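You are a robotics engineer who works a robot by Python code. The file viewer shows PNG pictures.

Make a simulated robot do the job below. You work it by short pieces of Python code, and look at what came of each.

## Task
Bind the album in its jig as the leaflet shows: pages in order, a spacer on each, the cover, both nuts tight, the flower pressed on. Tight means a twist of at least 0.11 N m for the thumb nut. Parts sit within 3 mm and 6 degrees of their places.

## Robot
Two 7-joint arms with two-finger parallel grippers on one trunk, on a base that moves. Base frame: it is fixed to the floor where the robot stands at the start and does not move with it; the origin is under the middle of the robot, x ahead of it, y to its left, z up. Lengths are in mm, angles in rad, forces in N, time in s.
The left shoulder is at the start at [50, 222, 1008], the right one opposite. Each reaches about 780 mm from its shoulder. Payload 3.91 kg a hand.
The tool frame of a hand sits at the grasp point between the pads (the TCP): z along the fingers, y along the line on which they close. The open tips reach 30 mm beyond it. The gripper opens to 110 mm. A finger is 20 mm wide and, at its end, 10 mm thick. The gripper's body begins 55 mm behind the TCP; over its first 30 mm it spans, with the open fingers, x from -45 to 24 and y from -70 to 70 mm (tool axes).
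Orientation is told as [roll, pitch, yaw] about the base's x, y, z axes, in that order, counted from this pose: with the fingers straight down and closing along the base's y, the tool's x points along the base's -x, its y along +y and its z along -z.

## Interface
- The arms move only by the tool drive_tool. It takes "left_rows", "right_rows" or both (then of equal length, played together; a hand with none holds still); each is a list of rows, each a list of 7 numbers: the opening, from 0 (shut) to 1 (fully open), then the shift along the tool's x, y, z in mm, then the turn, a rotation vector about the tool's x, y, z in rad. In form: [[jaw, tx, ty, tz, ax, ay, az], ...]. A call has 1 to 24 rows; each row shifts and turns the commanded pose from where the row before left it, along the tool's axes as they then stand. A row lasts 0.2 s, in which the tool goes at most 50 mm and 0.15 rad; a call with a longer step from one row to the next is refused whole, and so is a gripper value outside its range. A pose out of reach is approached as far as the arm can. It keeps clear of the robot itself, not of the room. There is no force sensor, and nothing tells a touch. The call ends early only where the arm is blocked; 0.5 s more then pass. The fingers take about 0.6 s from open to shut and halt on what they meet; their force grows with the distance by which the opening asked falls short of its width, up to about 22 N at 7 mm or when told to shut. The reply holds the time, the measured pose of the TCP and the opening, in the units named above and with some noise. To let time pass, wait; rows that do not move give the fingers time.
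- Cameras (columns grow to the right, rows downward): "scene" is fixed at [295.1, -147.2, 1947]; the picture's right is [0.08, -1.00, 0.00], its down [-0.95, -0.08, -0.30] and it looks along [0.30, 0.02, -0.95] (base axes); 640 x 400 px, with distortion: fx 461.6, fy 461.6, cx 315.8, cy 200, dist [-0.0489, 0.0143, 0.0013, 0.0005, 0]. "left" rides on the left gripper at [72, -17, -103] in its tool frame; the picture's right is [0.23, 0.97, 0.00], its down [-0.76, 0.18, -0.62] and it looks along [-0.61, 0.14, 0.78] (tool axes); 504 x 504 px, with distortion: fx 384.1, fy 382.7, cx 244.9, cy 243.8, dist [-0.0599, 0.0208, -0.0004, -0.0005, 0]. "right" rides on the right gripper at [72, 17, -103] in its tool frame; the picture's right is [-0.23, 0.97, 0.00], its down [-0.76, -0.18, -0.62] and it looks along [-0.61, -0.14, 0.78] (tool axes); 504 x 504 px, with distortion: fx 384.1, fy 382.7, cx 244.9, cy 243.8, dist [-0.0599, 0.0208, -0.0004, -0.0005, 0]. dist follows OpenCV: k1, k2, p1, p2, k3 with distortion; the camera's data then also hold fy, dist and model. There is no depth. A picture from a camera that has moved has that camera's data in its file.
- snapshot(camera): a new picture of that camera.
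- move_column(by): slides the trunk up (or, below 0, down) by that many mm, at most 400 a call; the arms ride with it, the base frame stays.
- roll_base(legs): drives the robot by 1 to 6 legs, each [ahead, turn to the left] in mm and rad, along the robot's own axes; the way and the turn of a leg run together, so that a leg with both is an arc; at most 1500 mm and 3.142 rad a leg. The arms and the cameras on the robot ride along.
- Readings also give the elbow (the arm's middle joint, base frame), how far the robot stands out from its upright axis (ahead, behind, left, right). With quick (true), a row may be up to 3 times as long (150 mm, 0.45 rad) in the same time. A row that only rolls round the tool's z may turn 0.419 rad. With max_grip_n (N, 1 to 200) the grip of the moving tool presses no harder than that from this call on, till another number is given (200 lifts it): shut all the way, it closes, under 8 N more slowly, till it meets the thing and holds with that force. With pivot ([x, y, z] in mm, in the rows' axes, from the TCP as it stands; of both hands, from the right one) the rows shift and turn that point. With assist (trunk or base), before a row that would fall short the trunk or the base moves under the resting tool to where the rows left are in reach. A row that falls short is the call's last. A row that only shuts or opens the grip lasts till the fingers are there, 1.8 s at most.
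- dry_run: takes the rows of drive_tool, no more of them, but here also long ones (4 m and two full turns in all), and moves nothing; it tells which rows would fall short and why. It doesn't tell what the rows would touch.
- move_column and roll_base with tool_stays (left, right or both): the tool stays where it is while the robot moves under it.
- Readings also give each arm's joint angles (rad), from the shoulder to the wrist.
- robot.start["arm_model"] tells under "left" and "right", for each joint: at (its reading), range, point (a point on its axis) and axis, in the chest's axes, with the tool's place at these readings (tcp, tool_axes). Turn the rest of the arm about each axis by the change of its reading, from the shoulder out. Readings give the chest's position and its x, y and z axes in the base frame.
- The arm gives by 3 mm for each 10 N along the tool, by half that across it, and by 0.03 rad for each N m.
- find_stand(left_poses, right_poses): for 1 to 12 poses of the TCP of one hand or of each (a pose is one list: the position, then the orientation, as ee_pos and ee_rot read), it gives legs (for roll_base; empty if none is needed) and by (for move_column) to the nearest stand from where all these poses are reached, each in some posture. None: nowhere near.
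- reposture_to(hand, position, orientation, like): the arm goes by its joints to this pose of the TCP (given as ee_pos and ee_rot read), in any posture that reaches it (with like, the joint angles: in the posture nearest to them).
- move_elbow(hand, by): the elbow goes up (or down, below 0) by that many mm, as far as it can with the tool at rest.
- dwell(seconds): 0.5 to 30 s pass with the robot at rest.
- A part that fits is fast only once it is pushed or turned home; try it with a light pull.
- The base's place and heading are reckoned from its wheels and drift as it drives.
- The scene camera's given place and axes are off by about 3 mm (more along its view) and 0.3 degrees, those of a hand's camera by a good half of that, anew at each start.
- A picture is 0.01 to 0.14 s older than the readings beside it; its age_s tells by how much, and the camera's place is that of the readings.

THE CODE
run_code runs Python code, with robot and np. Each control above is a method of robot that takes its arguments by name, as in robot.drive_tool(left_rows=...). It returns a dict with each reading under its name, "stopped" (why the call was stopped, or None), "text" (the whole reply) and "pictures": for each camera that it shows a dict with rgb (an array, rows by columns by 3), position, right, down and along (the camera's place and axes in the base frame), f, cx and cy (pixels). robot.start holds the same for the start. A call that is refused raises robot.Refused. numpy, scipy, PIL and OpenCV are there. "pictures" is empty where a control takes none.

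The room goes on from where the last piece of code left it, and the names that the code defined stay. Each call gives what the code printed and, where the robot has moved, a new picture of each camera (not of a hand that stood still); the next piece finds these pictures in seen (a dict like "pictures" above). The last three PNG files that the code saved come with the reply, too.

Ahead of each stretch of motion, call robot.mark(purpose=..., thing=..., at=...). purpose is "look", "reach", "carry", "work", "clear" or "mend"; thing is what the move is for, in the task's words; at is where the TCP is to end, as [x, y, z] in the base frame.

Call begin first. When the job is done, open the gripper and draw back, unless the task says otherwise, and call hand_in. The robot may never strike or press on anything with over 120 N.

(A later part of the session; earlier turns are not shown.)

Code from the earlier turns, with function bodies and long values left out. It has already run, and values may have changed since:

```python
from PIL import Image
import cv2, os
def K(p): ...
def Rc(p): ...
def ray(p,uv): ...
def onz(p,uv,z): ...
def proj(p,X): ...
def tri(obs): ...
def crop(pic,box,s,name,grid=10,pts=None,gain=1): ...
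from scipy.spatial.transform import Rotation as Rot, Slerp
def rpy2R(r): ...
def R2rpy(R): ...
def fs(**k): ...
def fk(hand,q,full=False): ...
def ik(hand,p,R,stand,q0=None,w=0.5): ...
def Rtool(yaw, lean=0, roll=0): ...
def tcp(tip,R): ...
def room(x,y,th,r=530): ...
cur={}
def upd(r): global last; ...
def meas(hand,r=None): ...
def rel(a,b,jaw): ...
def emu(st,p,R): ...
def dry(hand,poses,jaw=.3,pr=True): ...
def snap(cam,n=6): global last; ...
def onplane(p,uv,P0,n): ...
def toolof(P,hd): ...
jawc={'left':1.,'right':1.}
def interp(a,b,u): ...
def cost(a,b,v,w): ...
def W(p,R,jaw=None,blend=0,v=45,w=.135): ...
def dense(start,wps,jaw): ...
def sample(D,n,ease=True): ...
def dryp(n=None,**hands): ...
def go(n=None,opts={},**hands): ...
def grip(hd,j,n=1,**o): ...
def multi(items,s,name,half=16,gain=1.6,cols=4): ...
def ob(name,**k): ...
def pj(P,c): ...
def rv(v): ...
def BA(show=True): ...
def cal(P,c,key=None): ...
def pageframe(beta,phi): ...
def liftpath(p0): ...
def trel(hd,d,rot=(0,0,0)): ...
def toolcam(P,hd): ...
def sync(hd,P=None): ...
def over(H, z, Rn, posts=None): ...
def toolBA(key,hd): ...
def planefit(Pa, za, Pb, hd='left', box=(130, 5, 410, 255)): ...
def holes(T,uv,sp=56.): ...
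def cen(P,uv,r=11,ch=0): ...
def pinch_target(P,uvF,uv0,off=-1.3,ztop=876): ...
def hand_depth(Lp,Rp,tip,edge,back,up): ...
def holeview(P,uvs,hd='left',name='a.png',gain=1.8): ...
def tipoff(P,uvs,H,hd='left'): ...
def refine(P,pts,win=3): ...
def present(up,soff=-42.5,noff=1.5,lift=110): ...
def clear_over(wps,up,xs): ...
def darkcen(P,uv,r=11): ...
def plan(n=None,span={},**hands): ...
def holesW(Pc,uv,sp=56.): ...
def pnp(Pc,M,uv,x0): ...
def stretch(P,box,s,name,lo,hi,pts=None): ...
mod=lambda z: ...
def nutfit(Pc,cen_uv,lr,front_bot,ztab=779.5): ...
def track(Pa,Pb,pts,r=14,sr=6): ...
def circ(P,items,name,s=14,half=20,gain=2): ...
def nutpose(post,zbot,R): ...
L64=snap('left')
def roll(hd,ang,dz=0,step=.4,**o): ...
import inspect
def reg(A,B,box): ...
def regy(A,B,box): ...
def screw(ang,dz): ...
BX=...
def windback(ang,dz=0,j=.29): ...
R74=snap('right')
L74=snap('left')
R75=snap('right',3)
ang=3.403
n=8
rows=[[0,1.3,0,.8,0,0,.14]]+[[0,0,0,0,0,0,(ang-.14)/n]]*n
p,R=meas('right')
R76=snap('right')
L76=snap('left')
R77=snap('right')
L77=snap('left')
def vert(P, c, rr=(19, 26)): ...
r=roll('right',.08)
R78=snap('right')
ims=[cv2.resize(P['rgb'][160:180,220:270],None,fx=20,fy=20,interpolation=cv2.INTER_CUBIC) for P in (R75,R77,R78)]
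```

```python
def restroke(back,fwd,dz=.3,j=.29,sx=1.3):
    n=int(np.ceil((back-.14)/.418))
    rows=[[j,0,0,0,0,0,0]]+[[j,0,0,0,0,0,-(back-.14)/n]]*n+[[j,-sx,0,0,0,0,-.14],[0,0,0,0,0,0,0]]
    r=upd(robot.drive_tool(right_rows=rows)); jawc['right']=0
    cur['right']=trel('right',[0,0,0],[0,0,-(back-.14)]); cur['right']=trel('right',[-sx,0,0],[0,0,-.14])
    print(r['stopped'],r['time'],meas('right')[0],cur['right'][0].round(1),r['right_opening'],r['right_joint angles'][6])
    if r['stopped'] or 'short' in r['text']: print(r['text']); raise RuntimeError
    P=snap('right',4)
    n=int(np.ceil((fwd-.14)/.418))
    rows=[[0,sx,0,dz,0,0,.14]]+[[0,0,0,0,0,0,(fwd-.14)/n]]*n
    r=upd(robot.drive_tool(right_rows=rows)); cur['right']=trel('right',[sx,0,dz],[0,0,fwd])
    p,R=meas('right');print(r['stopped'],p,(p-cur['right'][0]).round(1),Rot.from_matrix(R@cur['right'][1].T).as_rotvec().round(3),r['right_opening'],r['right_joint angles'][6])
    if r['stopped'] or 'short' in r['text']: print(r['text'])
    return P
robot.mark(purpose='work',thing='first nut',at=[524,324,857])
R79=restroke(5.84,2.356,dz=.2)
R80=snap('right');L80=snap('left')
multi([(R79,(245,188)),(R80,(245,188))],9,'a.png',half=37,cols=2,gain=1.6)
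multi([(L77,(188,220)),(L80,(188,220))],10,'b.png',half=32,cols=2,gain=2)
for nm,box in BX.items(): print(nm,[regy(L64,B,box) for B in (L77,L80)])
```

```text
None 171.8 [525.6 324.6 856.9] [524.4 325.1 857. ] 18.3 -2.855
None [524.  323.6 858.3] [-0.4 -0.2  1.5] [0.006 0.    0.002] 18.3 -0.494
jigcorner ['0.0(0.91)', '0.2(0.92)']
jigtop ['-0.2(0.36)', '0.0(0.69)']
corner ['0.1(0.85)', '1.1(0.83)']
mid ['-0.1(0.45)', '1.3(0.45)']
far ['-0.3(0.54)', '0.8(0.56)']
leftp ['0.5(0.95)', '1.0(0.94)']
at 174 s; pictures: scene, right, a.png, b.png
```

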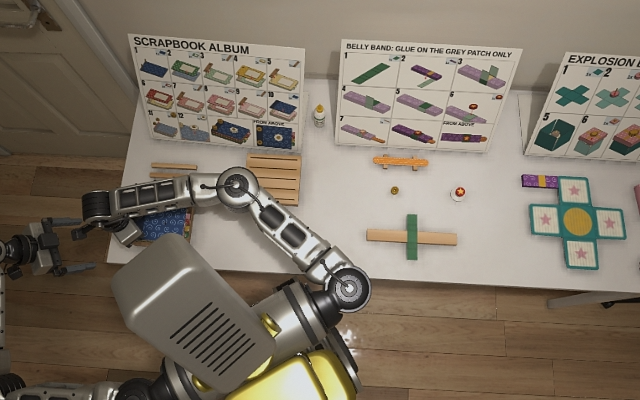

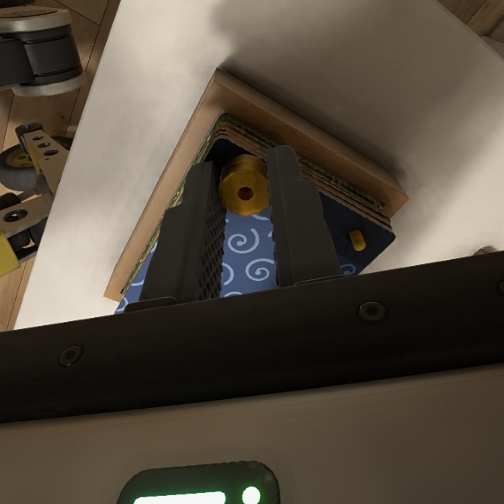

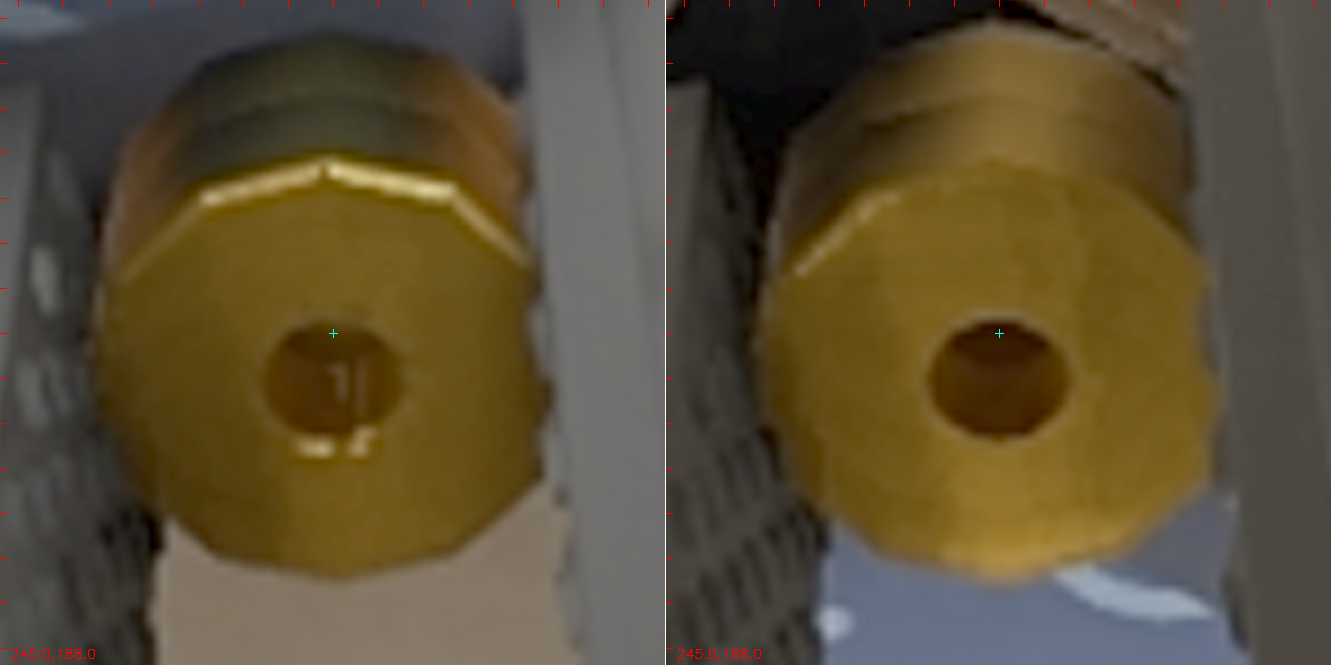

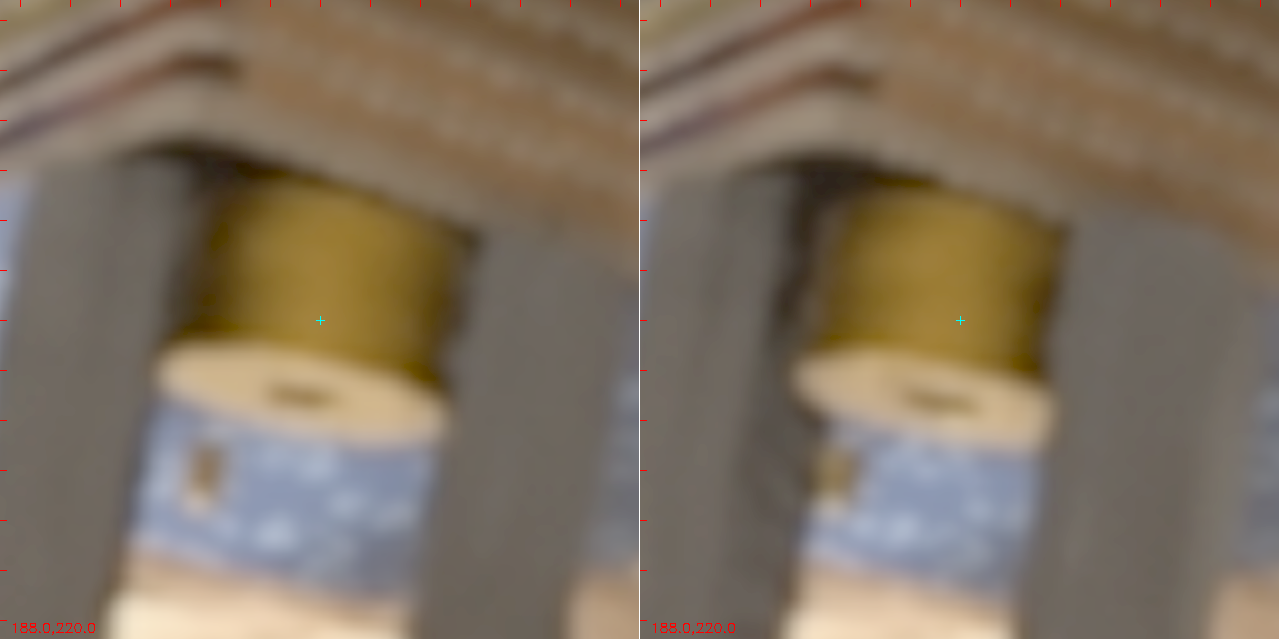

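```python
screw(1.833,.6)
R81=snap('right');L81=snap('left')
multi([(R80,(245,188)),(R81,(245,188))],9,'a.png',half=37,cols=2,gain=1.6)
multi([(L80,(188,220)),(L81,(188,220))],10,'b.png',half=32,cols=2,gain=2)
for nm,box in BX.items(): print(nm,[regy(L64,B,box) for B in (L80,L81)])
```

```text
None 175.2 [525.  324.2 855.9] [ 0.6  0.4 -0.3] [ 0.003 -0.003  0.004] 17.9 [1.7, -0.262, -1.602, 1.007, -1.433, 1.58, 1.335]
jigcorner ['0.2(0.92)', '0.3(0.98)']
jigtop ['0.0(0.69)', '0.3(0.97)']
corner ['1.1(0.83)', '0.7(0.88)']
mid ['1.3(0.45)', '0.1(0.56)']
far ['0.8(0.56)', '0.1(0.57)']
leftp ['1.0(0.94)', '0.9(0.96)']
at 175 s; pictures: scene, right, a.png, b.png
```

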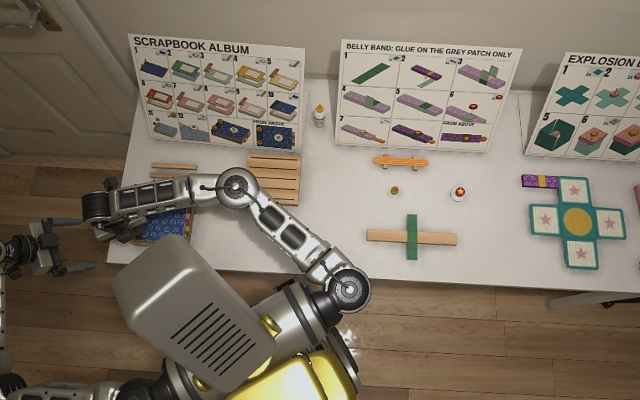

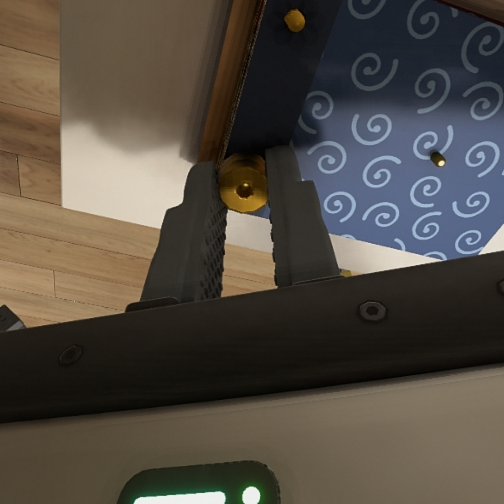

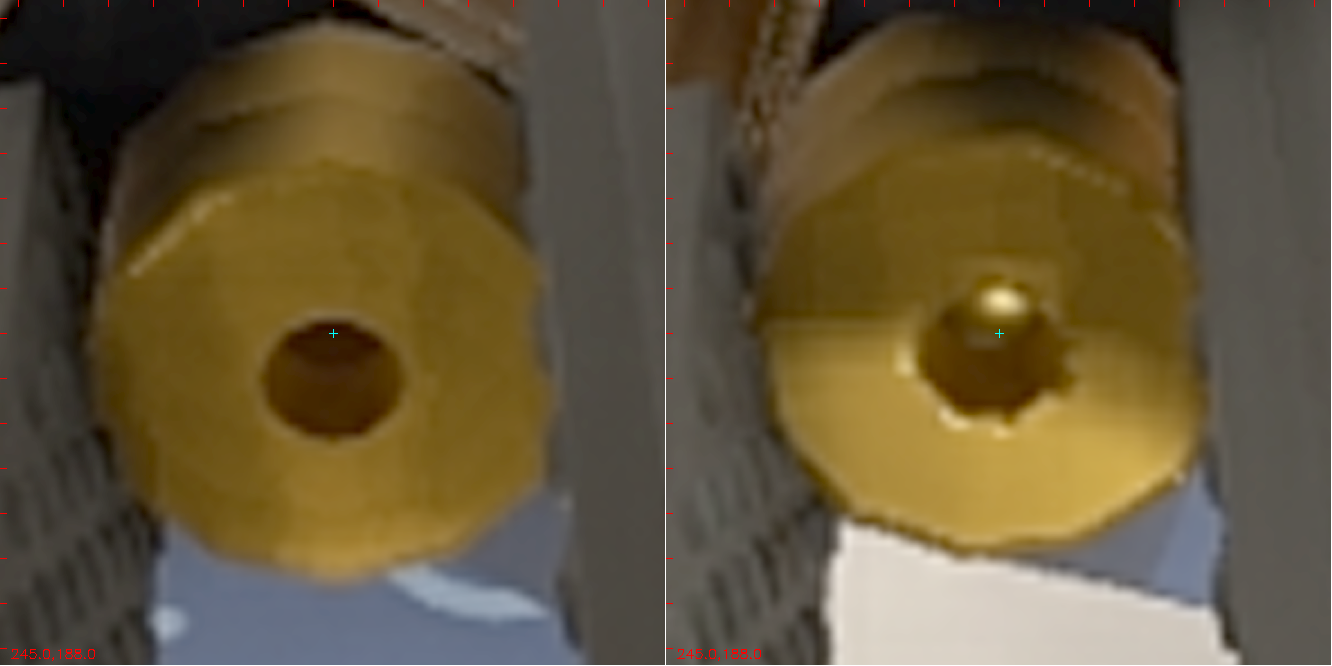

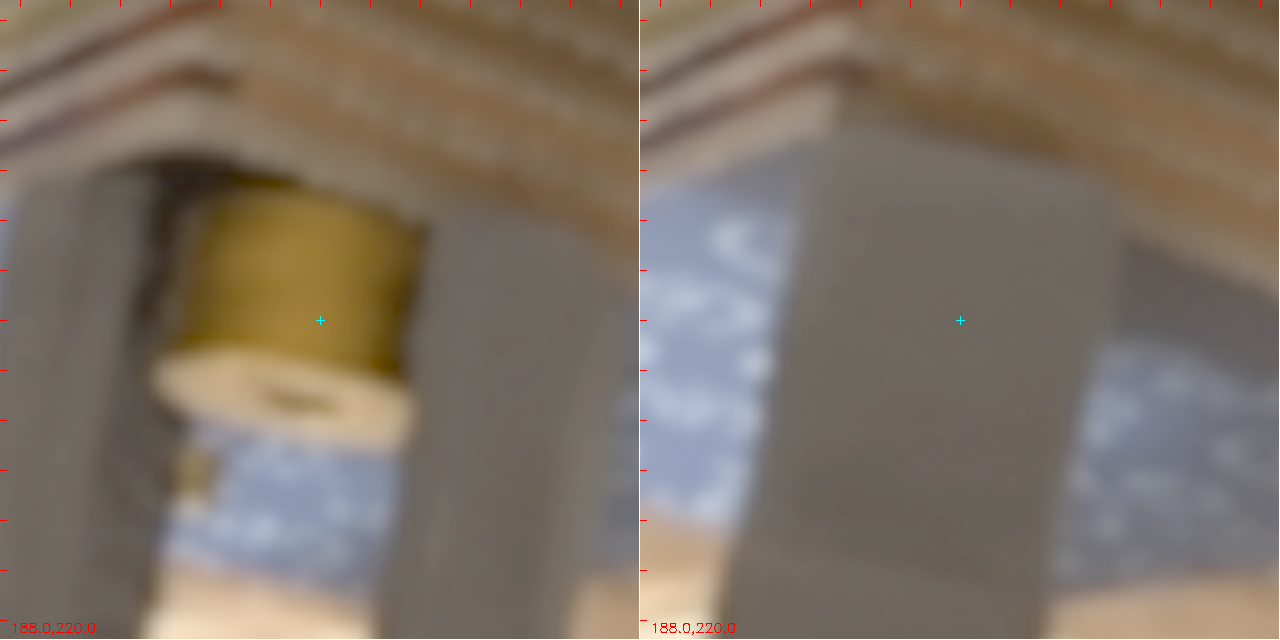

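```python
r=roll('right',.262)
R82=snap('right');L82=snap('left')
multi([(R81,(245,186)),(R82,(245,186))],9,'a.png',half=37,cols=2,gain=1.6)
for nm,box in BX.items(): print(nm,[regy(L64,B,box) for B in (L81,L82)])
```

```text
None t 175.8 [524.9 324.4 855.9] err [ 0.5  0.6 -0.3] [ 0.002 -0.003  0.007] open 17.9 q7 1.593
jigcorner ['0.3(0.98)', '0.1(0.98)']
jigtop ['0.3(0.97)', '0.2(0.97)']
corner ['0.7(0.88)', '0.4(0.89)']
mid ['0.1(0.56)', '-0.2(0.50)']
far ['0.1(0.57)', '-0.1(0.56)']
leftp ['0.9(0.96)', '0.7(0.94)']
at 176 s; pictures: scene, right, a.png
```

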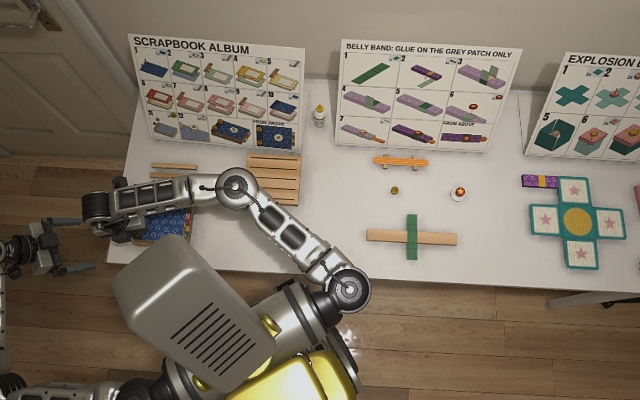

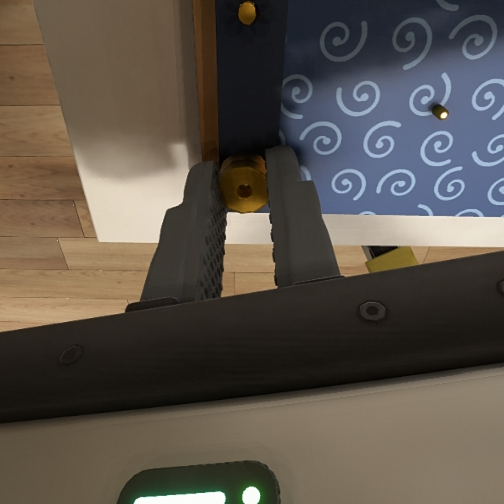

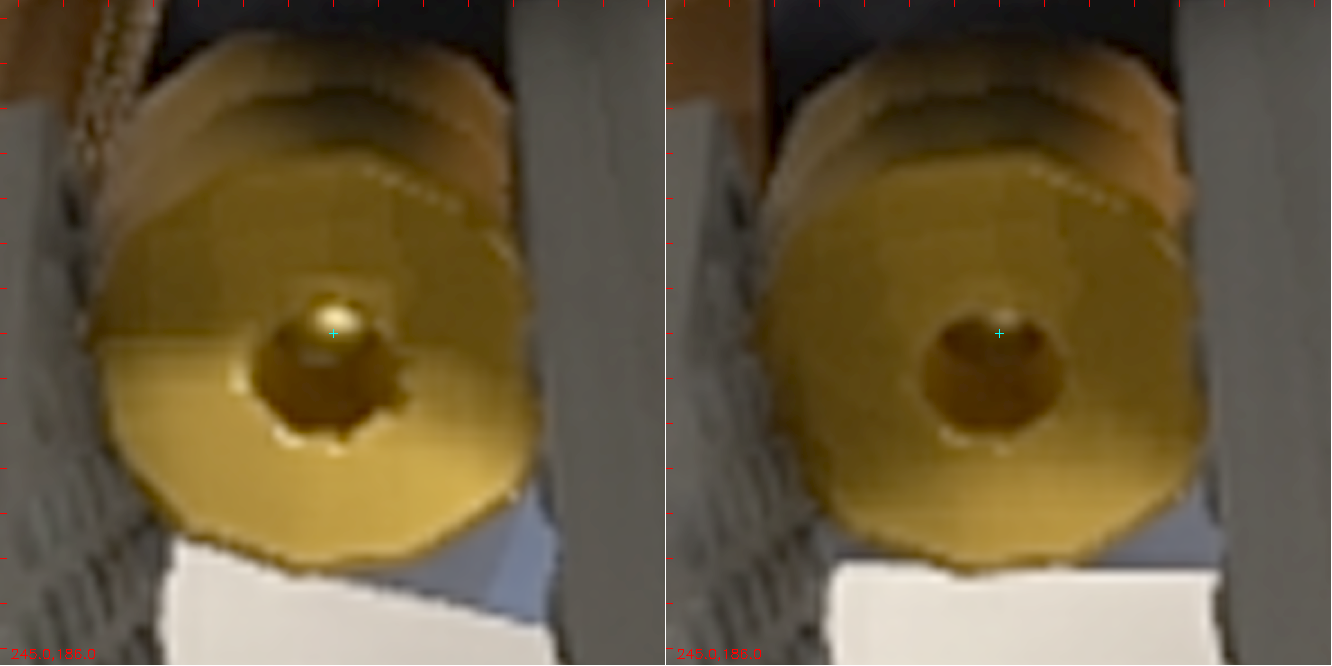

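```python
r=roll('right',1.309)
R83=snap('right');L83=snap('left')
multi([(R82,(245,186)),(R83,(245,186))],9,'a.png',half=37,cols=2,gain=1.6)
multi([(L77,(188,220)),(L83,(188,220))],10,'b.png',half=32,cols=2,gain=2)
for nm,box in BX.items(): print(nm,[regy(L64,B,box) for B in (L77,L83)])
```

```text
None t 176.9 [525.1 324.6 857.6] err [0.7 0.8 1.4] [ 0.003 -0.001  0.004] open 17.8 q7 2.897
jigcorner ['0.0(0.91)', '0.3(0.90)']
jigtop ['-0.2(0.36)', '0.3(0.37)']
corner ['0.1(0.85)', '0.3(0.83)']
mid ['-0.1(0.45)', '0.5(0.44)']
far ['-0.3(0.54)', '0.4(0.50)']
leftp ['0.5(0.95)', '0.5(0.96)']
at 177 s; pictures: scene, right, a.png, b.png
```

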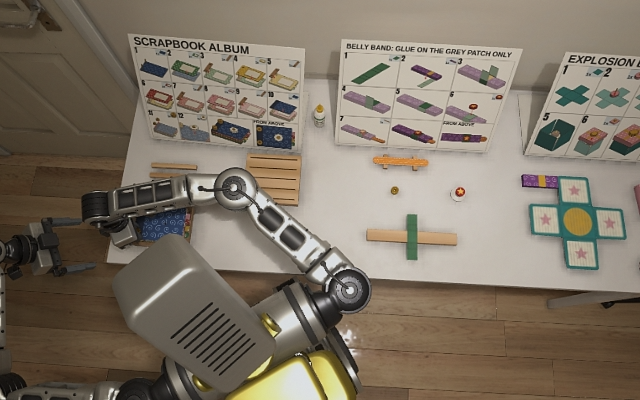

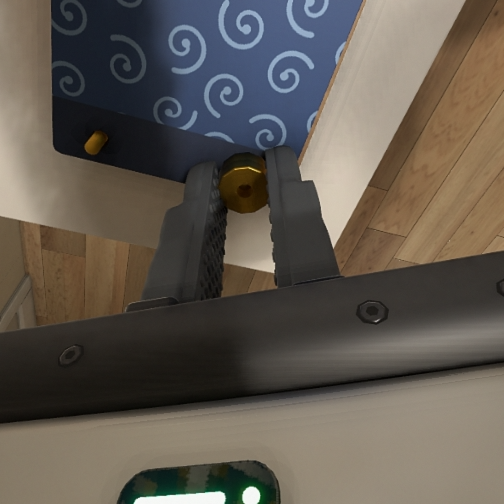

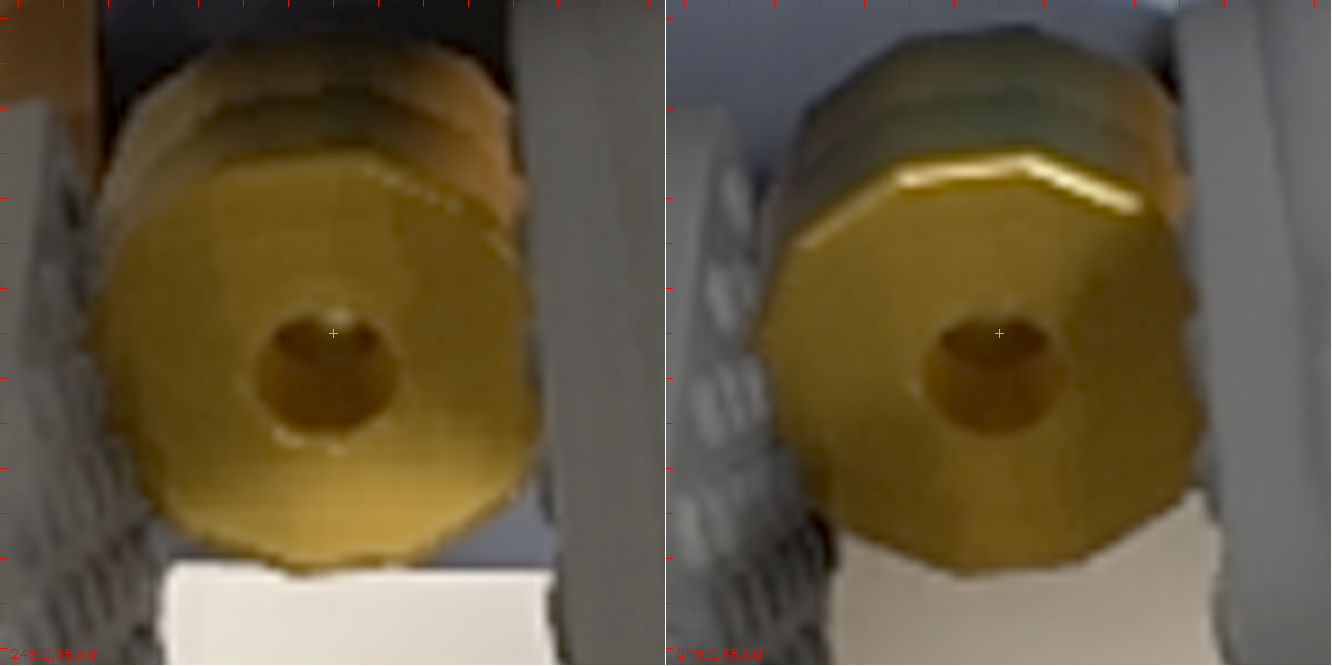

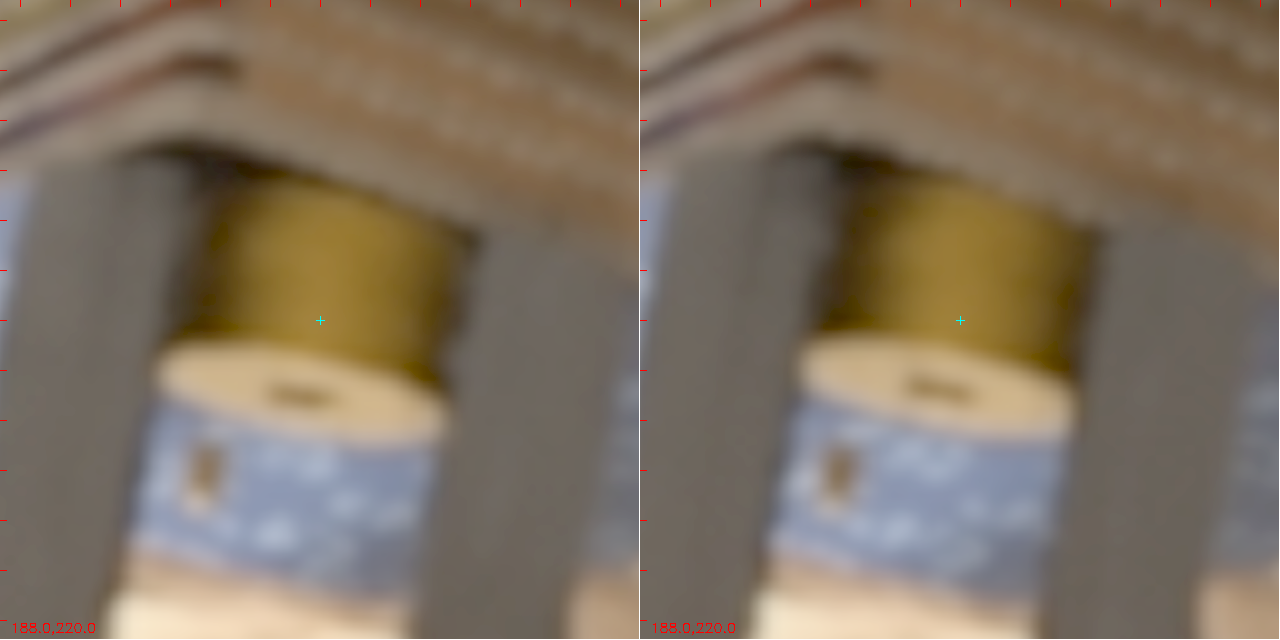

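```python
def restroke(back,fwd,dz=.3,j=.29,sx=1.3,up=0):
    n=int(np.ceil((back-.28)/.418))
    rows=[[j,0,0,0,0,0,0],[j,0,0,-up,0,0,-.14]]+[[j,0,0,0,0,0,-(back-.28)/n]]*n+[[j,-sx,0,0,0,0,-.14],[0,0,0,0,0,0,0]]
    r=upd(robot.drive_tool(right_rows=rows)); jawc['right']=0
    cur['right']=trel('right',[0,0,-up],[0,0,-(back-.14)]); cur['right']=trel('right',[-sx,0,0],[0,0,-.14])
    print(r['stopped'],r['time'],meas('right')[0],cur['right'][0].round(1),r['right_opening'],r['right_joint angles'][6])
    if r['stopped'] or 'short' in r['text']: print(r['text']); raise RuntimeError
    P=snap('right',4)
    n=int(np.ceil((fwd-.14)/.418))
    rows=[[0,sx,0,dz,0,0,.14]]+[[0,0,0,0,0,0,(fwd-.14)/n]]*n
    r=upd(robot.drive_tool(right_rows=rows)); cur['right']=trel('right',[sx,0,dz],[0,0,fwd])
    p,R=meas('right');print(r['stopped'],p,(p-cur['right'][0]).round(1),Rot.from_matrix(R@cur['right'][1].T).as_rotvec().round(3),r['right_opening'],r['right_joint angles'][6])
    if r['stopped'] or 'short' in r['text']: print(r['text'])
    return P
robot.mark(purpose='work',thing='first nut',at=[524,324,856.5])
R84=restroke(5.76,1.833,dz=1.0,up=1.2,sx=.8)
R85=snap('right');L85=snap('left')
multi([(R84,(245,188)),(R85,(245,188))],9,'a.png',half=37,cols=2,gain=1.6)
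multi([(L83,(188,220)),(L85,(188,220))],10,'b.png',half=32,cols=2,gain=2)
for nm,box in BX.items(): print(nm,[regy(L64,B,box) for B in (L83,L85)])
```

```text
None 181.5 [524.7 322.8 857.1] [524.5 324.6 857.4] 18.9 -2.855
None [524.4 322.9 857.1] [-0.1 -0.9  0.7] [-0.    -0.001  0.004] 17.7 -1.025
jigcorner ['0.3(0.90)', '0.2(0.95)']
jigtop ['0.3(0.37)', '0.0(0.91)']
corner ['0.3(0.83)', '0.3(0.87)']
mid ['0.5(0.44)', '-0.3(0.46)']
far ['0.4(0.50)', '-0.2(0.51)']
leftp ['0.5(0.96)', '0.8(0.93)']
at 183 s; pictures: scene, right, a.png, b.png
```

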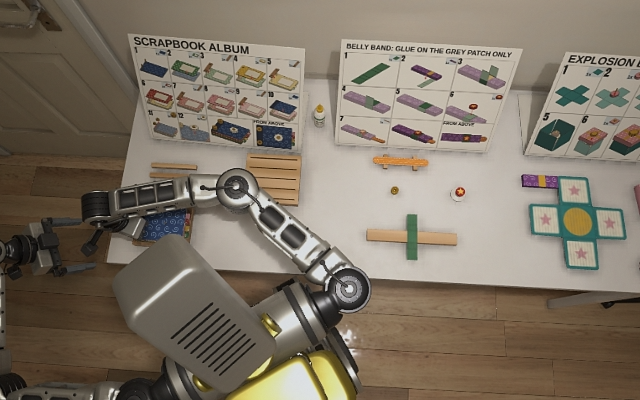

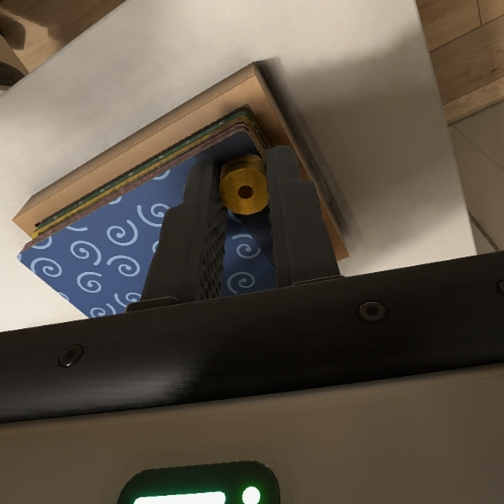

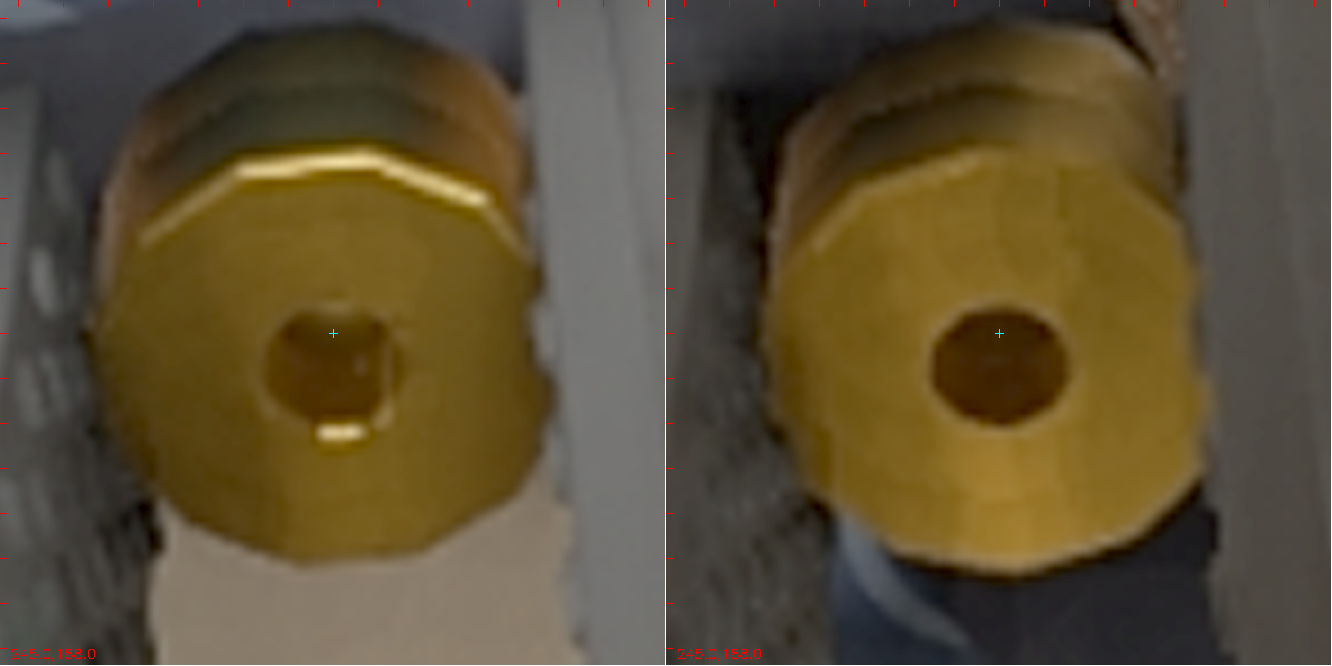

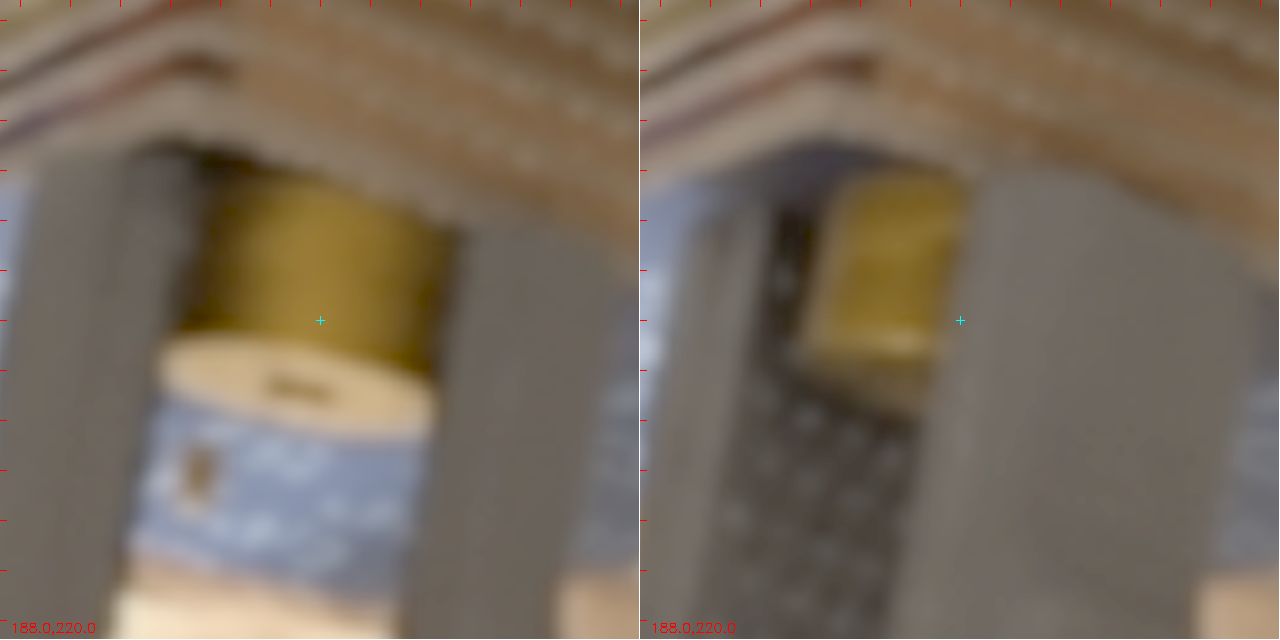

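```python
r=roll('right',.262)
R86=snap('right');L86=snap('left')
multi([(R85,(245,188)),(R86,(245,188))],9,'a.png',half=37,cols=2,gain=1.6)
for nm,box in BX.items(): print(nm,[regy(L64,B,box) for B in (L85,L86)])
ims=[cv2.resize(P['rgb'][120:260,100:300],None,fx=3.3,fy=3.3,interpolation=cv2.INTER_CUBIC)[::-1,::-1] for P in (L74,L86)]
im=np.hstack(ims); Image.fromarray((255*(im/255.)**(1/1.6)).astype(np.uint8)).save('b.png')
```

```text
None t 183.7 [524.5 323.  856.8] err [ 0.  -0.8  0.4] [ 0.002 -0.     0.005] open 17.7 q7 -0.764
jigcorner ['0.2(0.95)', '0.2(0.90)']
jigtop ['0.0(0.91)', '0.2(0.87)']
corner ['0.3(0.87)', '-0.1(0.88)']
mid ['-0.3(0.46)', '-0.2(0.47)']
far ['-0.2(0.51)', '-0.3(0.52)']
leftp ['0.8(0.93)', '0.5(0.94)']
at 184 s; pictures: scene, right, a.png, b.png
```

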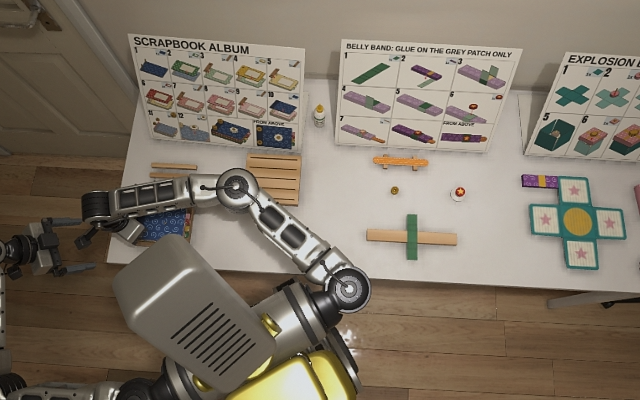

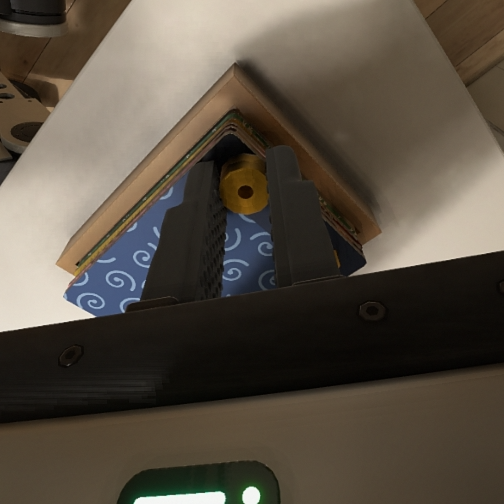

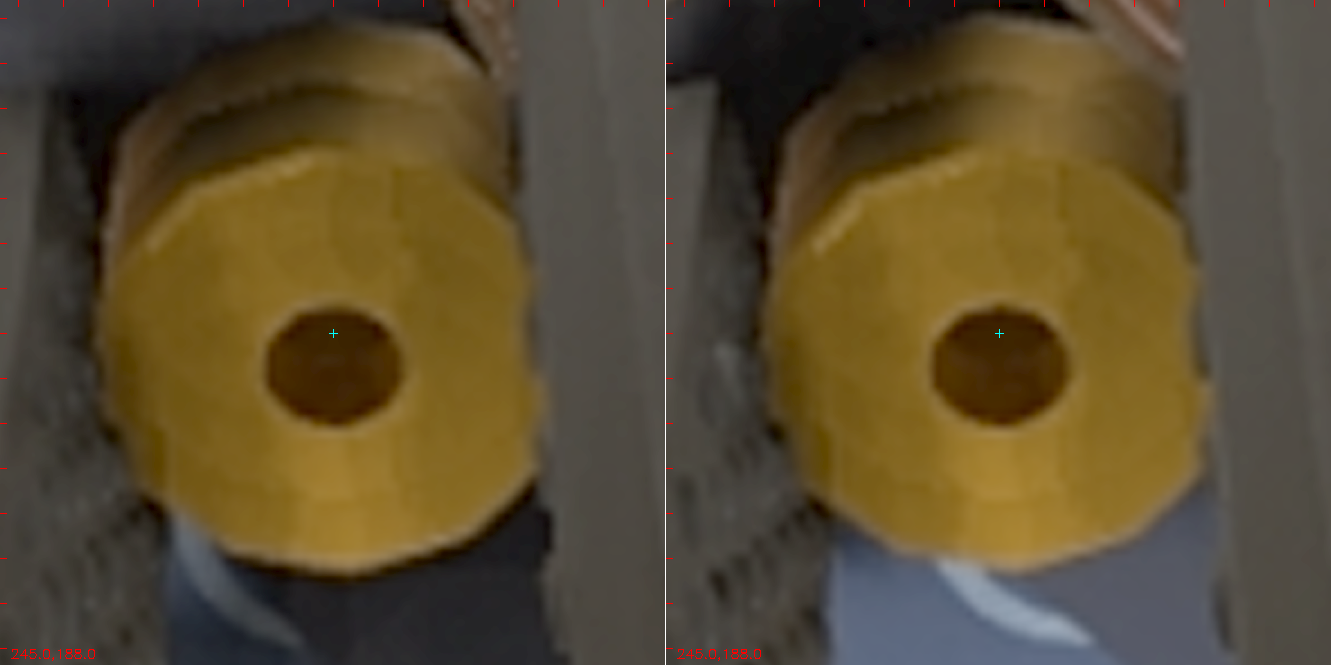

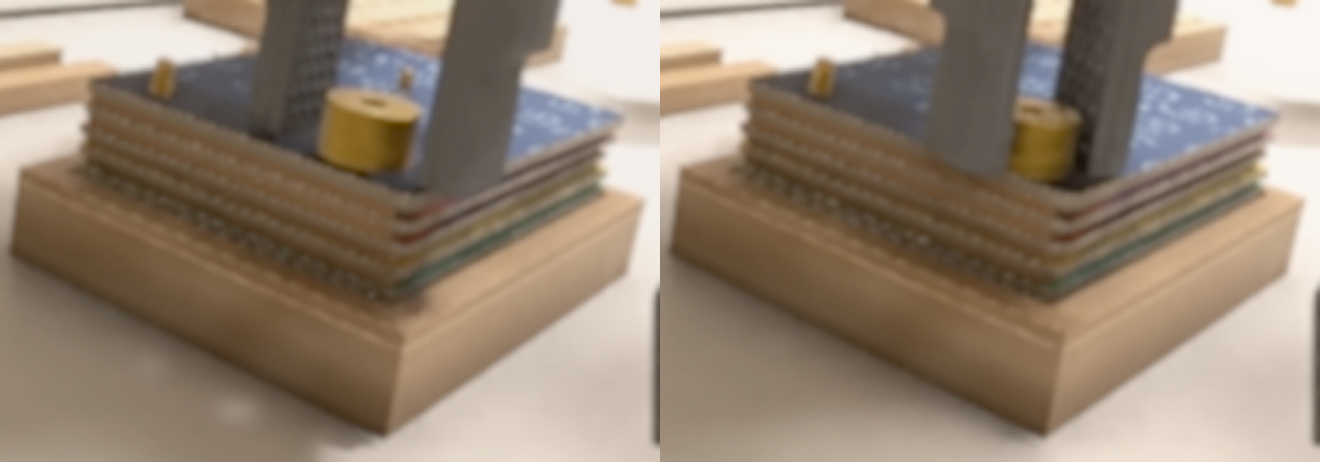

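```python
screw(1.833,.3)
R87=snap('right');L87=snap('left')
multi([(R86,(245,188)),(R87,(245,188))],9,'a.png',half=37,cols=2,gain=1.6)
for nm,box in BX.items(): print(nm,[regy(L64,B,box) for B in (L86,L87)])
ims=[cv2.resize(P['rgb'][120:260,100:300],None,fx=3.3,fy=3.3,interpolation=cv2.INTER_CUBIC)[::-1,::-1] for P in (L74,L87)]
im=np.hstack(ims); Image.fromarray((255*(im/255.)**(1/1.6)).astype(np.uint8)).save('b.png')
```

```text
None 185.3 [523.6 322.9 858.2] [-0.9 -0.9  2.1] [-0.     0.003  0.009] 19.1 [1.679, -0.264, -1.581, 1.002, -1.457, 1.593, 1.068]
jigcorner ['0.2(0.90)', '0.2(0.96)']
jigtop ['0.2(0.87)', '0.1(0.97)']
corner ['-0.1(0.88)', '0.5(0.89)']
mid ['-0.2(0.47)', '-0.4(0.50)']
far ['-0.3(0.52)', '-0.4(0.50)']
leftp ['0.5(0.94)', '0.7(0.95)']
at 185 s; pictures: scene, right, a.png, b.png
```

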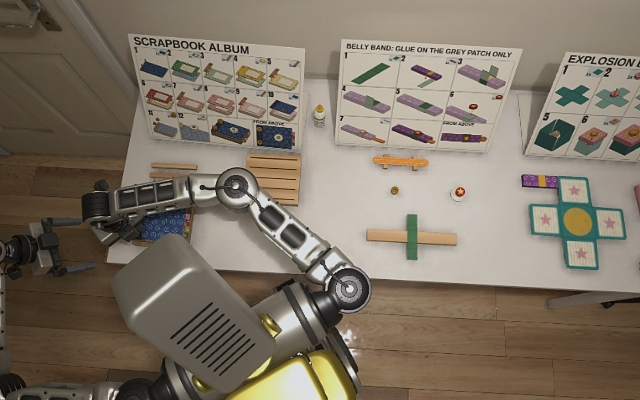

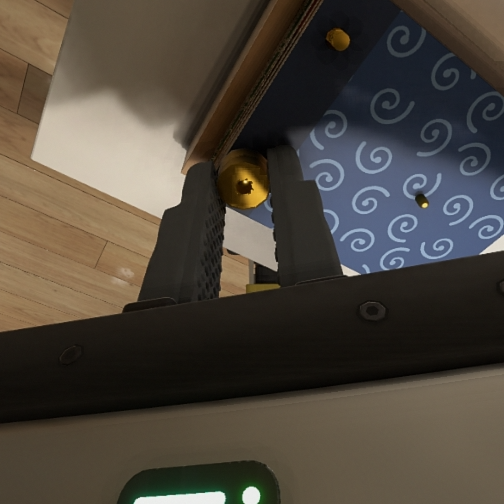

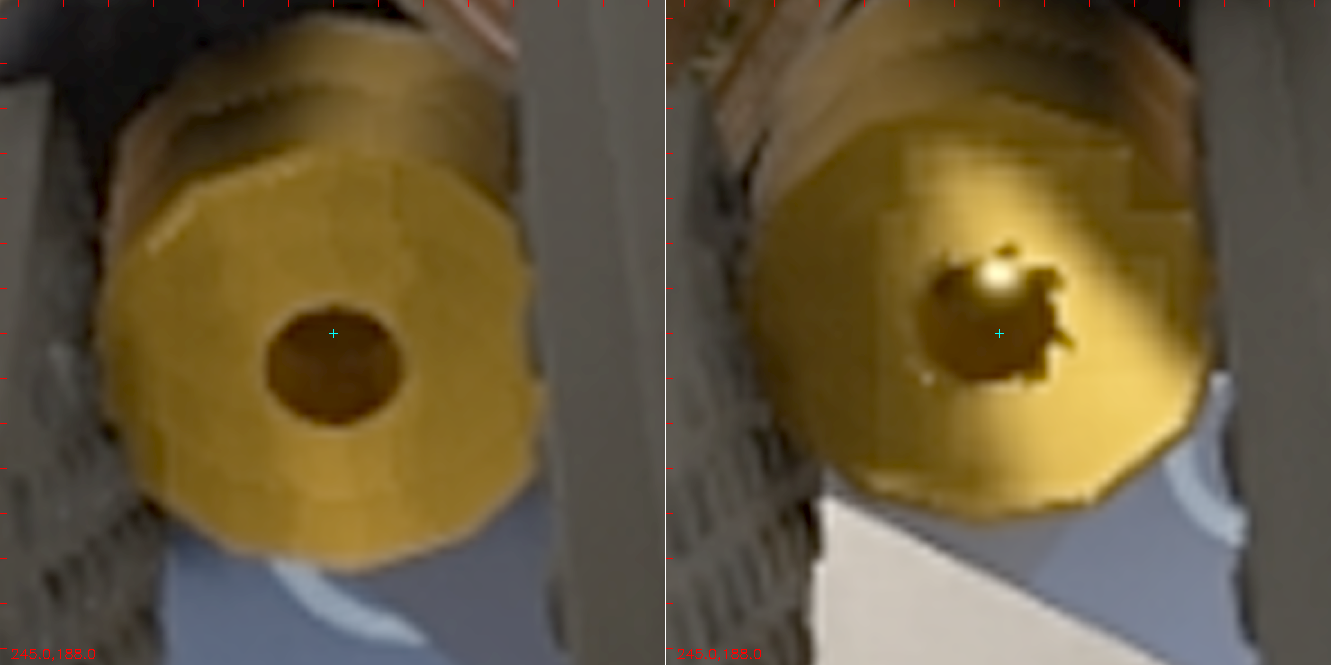

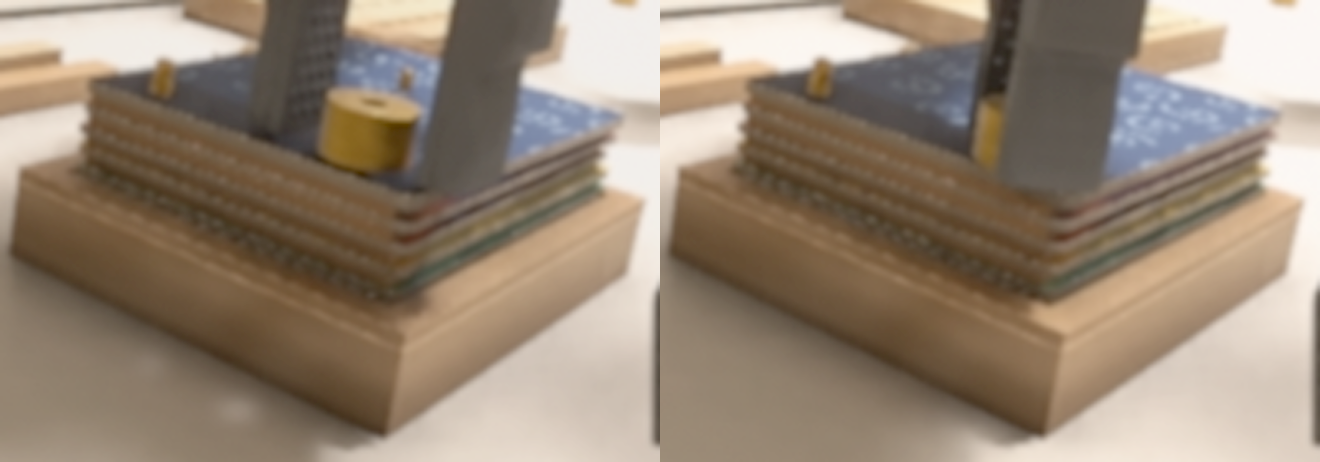

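```python
r=roll('right',.262)
R88=snap('right');L88=snap('left')
multi([(R87,(245,184)),(R88,(245,184))],9,'a.png',half=37,cols=2,gain=1.6)
for nm,box in BX.items(): print(nm,[regy(L64,B,box) for B in (L87,L88)])
```

```text
None t 186.0 [524.3 323.7 858.1] err [-0.2 -0.1  2. ] [0.004 0.006 0.002] open 18.3 q7 1.337
jigcorner ['0.2(0.96)', '0.0(0.98)']
jigtop ['0.1(0.97)', '0.0(0.98)']
corner ['0.5(0.89)', '0.6(0.91)']
mid ['-0.4(0.50)', '-0.3(0.52)']
far ['-0.4(0.50)', '-0.4(0.50)']
leftp ['0.7(0.95)', '0.8(0.94)']
at 186 s; pictures: scene, right, a.png
```

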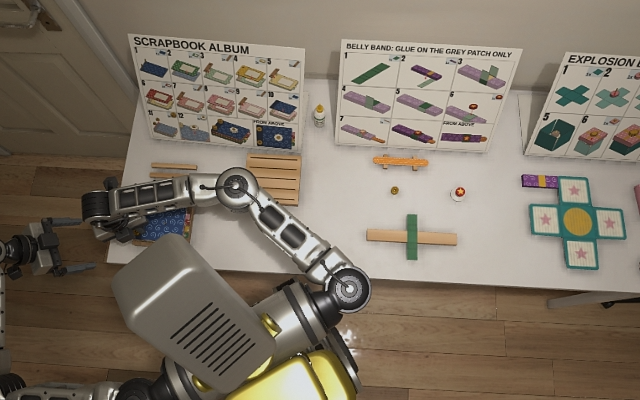

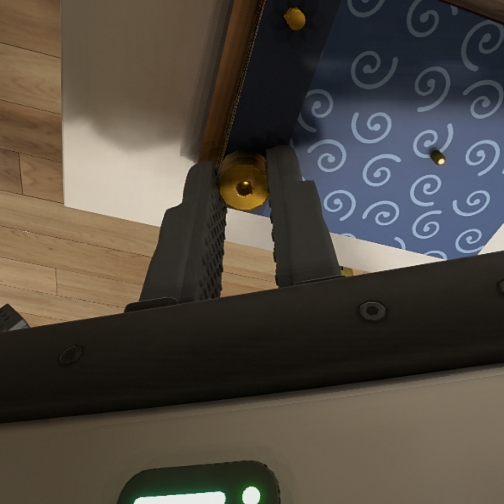

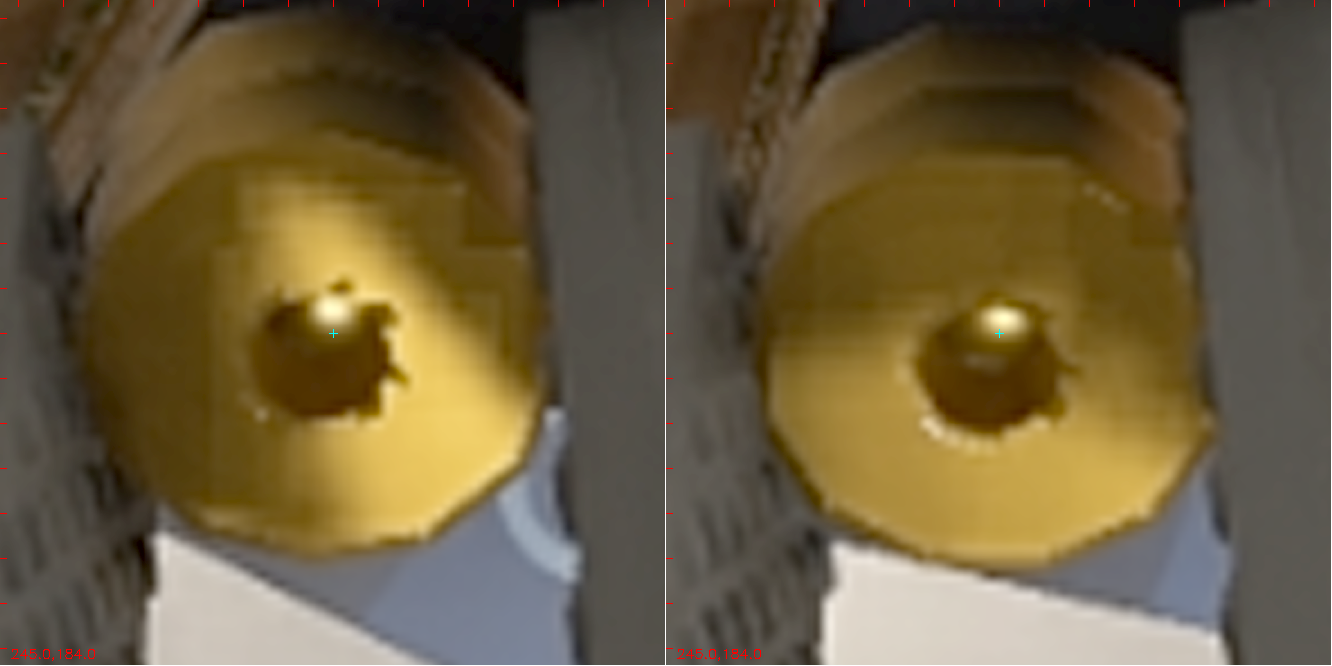

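```python
r=roll('right',.262)
R89=snap('right');L89=snap('left')
multi([(R88,(245,184)),(R89,(245,184))],9,'a.png',half=37,cols=2,gain=1.6)
for nm,box in BX.items(): print(nm,[regy(L64,B,box) for B in (L88,L89)])
# nut top rectified into the world frame: a stuck nut looks the same in all
def rect(P,c,z,half=14,s=14):
    C=cal(P,'right'); g=(np.arange(2*half*s)/s-half)
    X,Y=np.meshgrid(c[0]+g,c[1]-g); uv=proj(C,np.stack([X.ravel(),Y.ravel(),np.full(X.size,z)],1))
    uv=np.array(uv).reshape(X.shape+(2,)).astype(np.float32)
    im=cv2.remap(P['rgb'],uv[...,0],uv[...,1],cv2.INTER_CUBIC); return (255*(im/255.)**(1/1.6)).astype(np.uint8)
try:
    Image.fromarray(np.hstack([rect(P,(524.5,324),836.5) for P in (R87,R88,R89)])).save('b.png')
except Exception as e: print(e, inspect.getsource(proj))
```

```text
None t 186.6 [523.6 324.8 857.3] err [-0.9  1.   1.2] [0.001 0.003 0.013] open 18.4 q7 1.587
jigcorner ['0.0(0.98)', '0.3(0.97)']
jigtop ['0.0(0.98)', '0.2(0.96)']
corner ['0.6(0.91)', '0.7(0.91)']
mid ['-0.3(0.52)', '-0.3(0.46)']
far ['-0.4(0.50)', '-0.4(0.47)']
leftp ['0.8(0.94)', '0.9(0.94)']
at 187 s; pictures: scene, right, a.png, b.png
```

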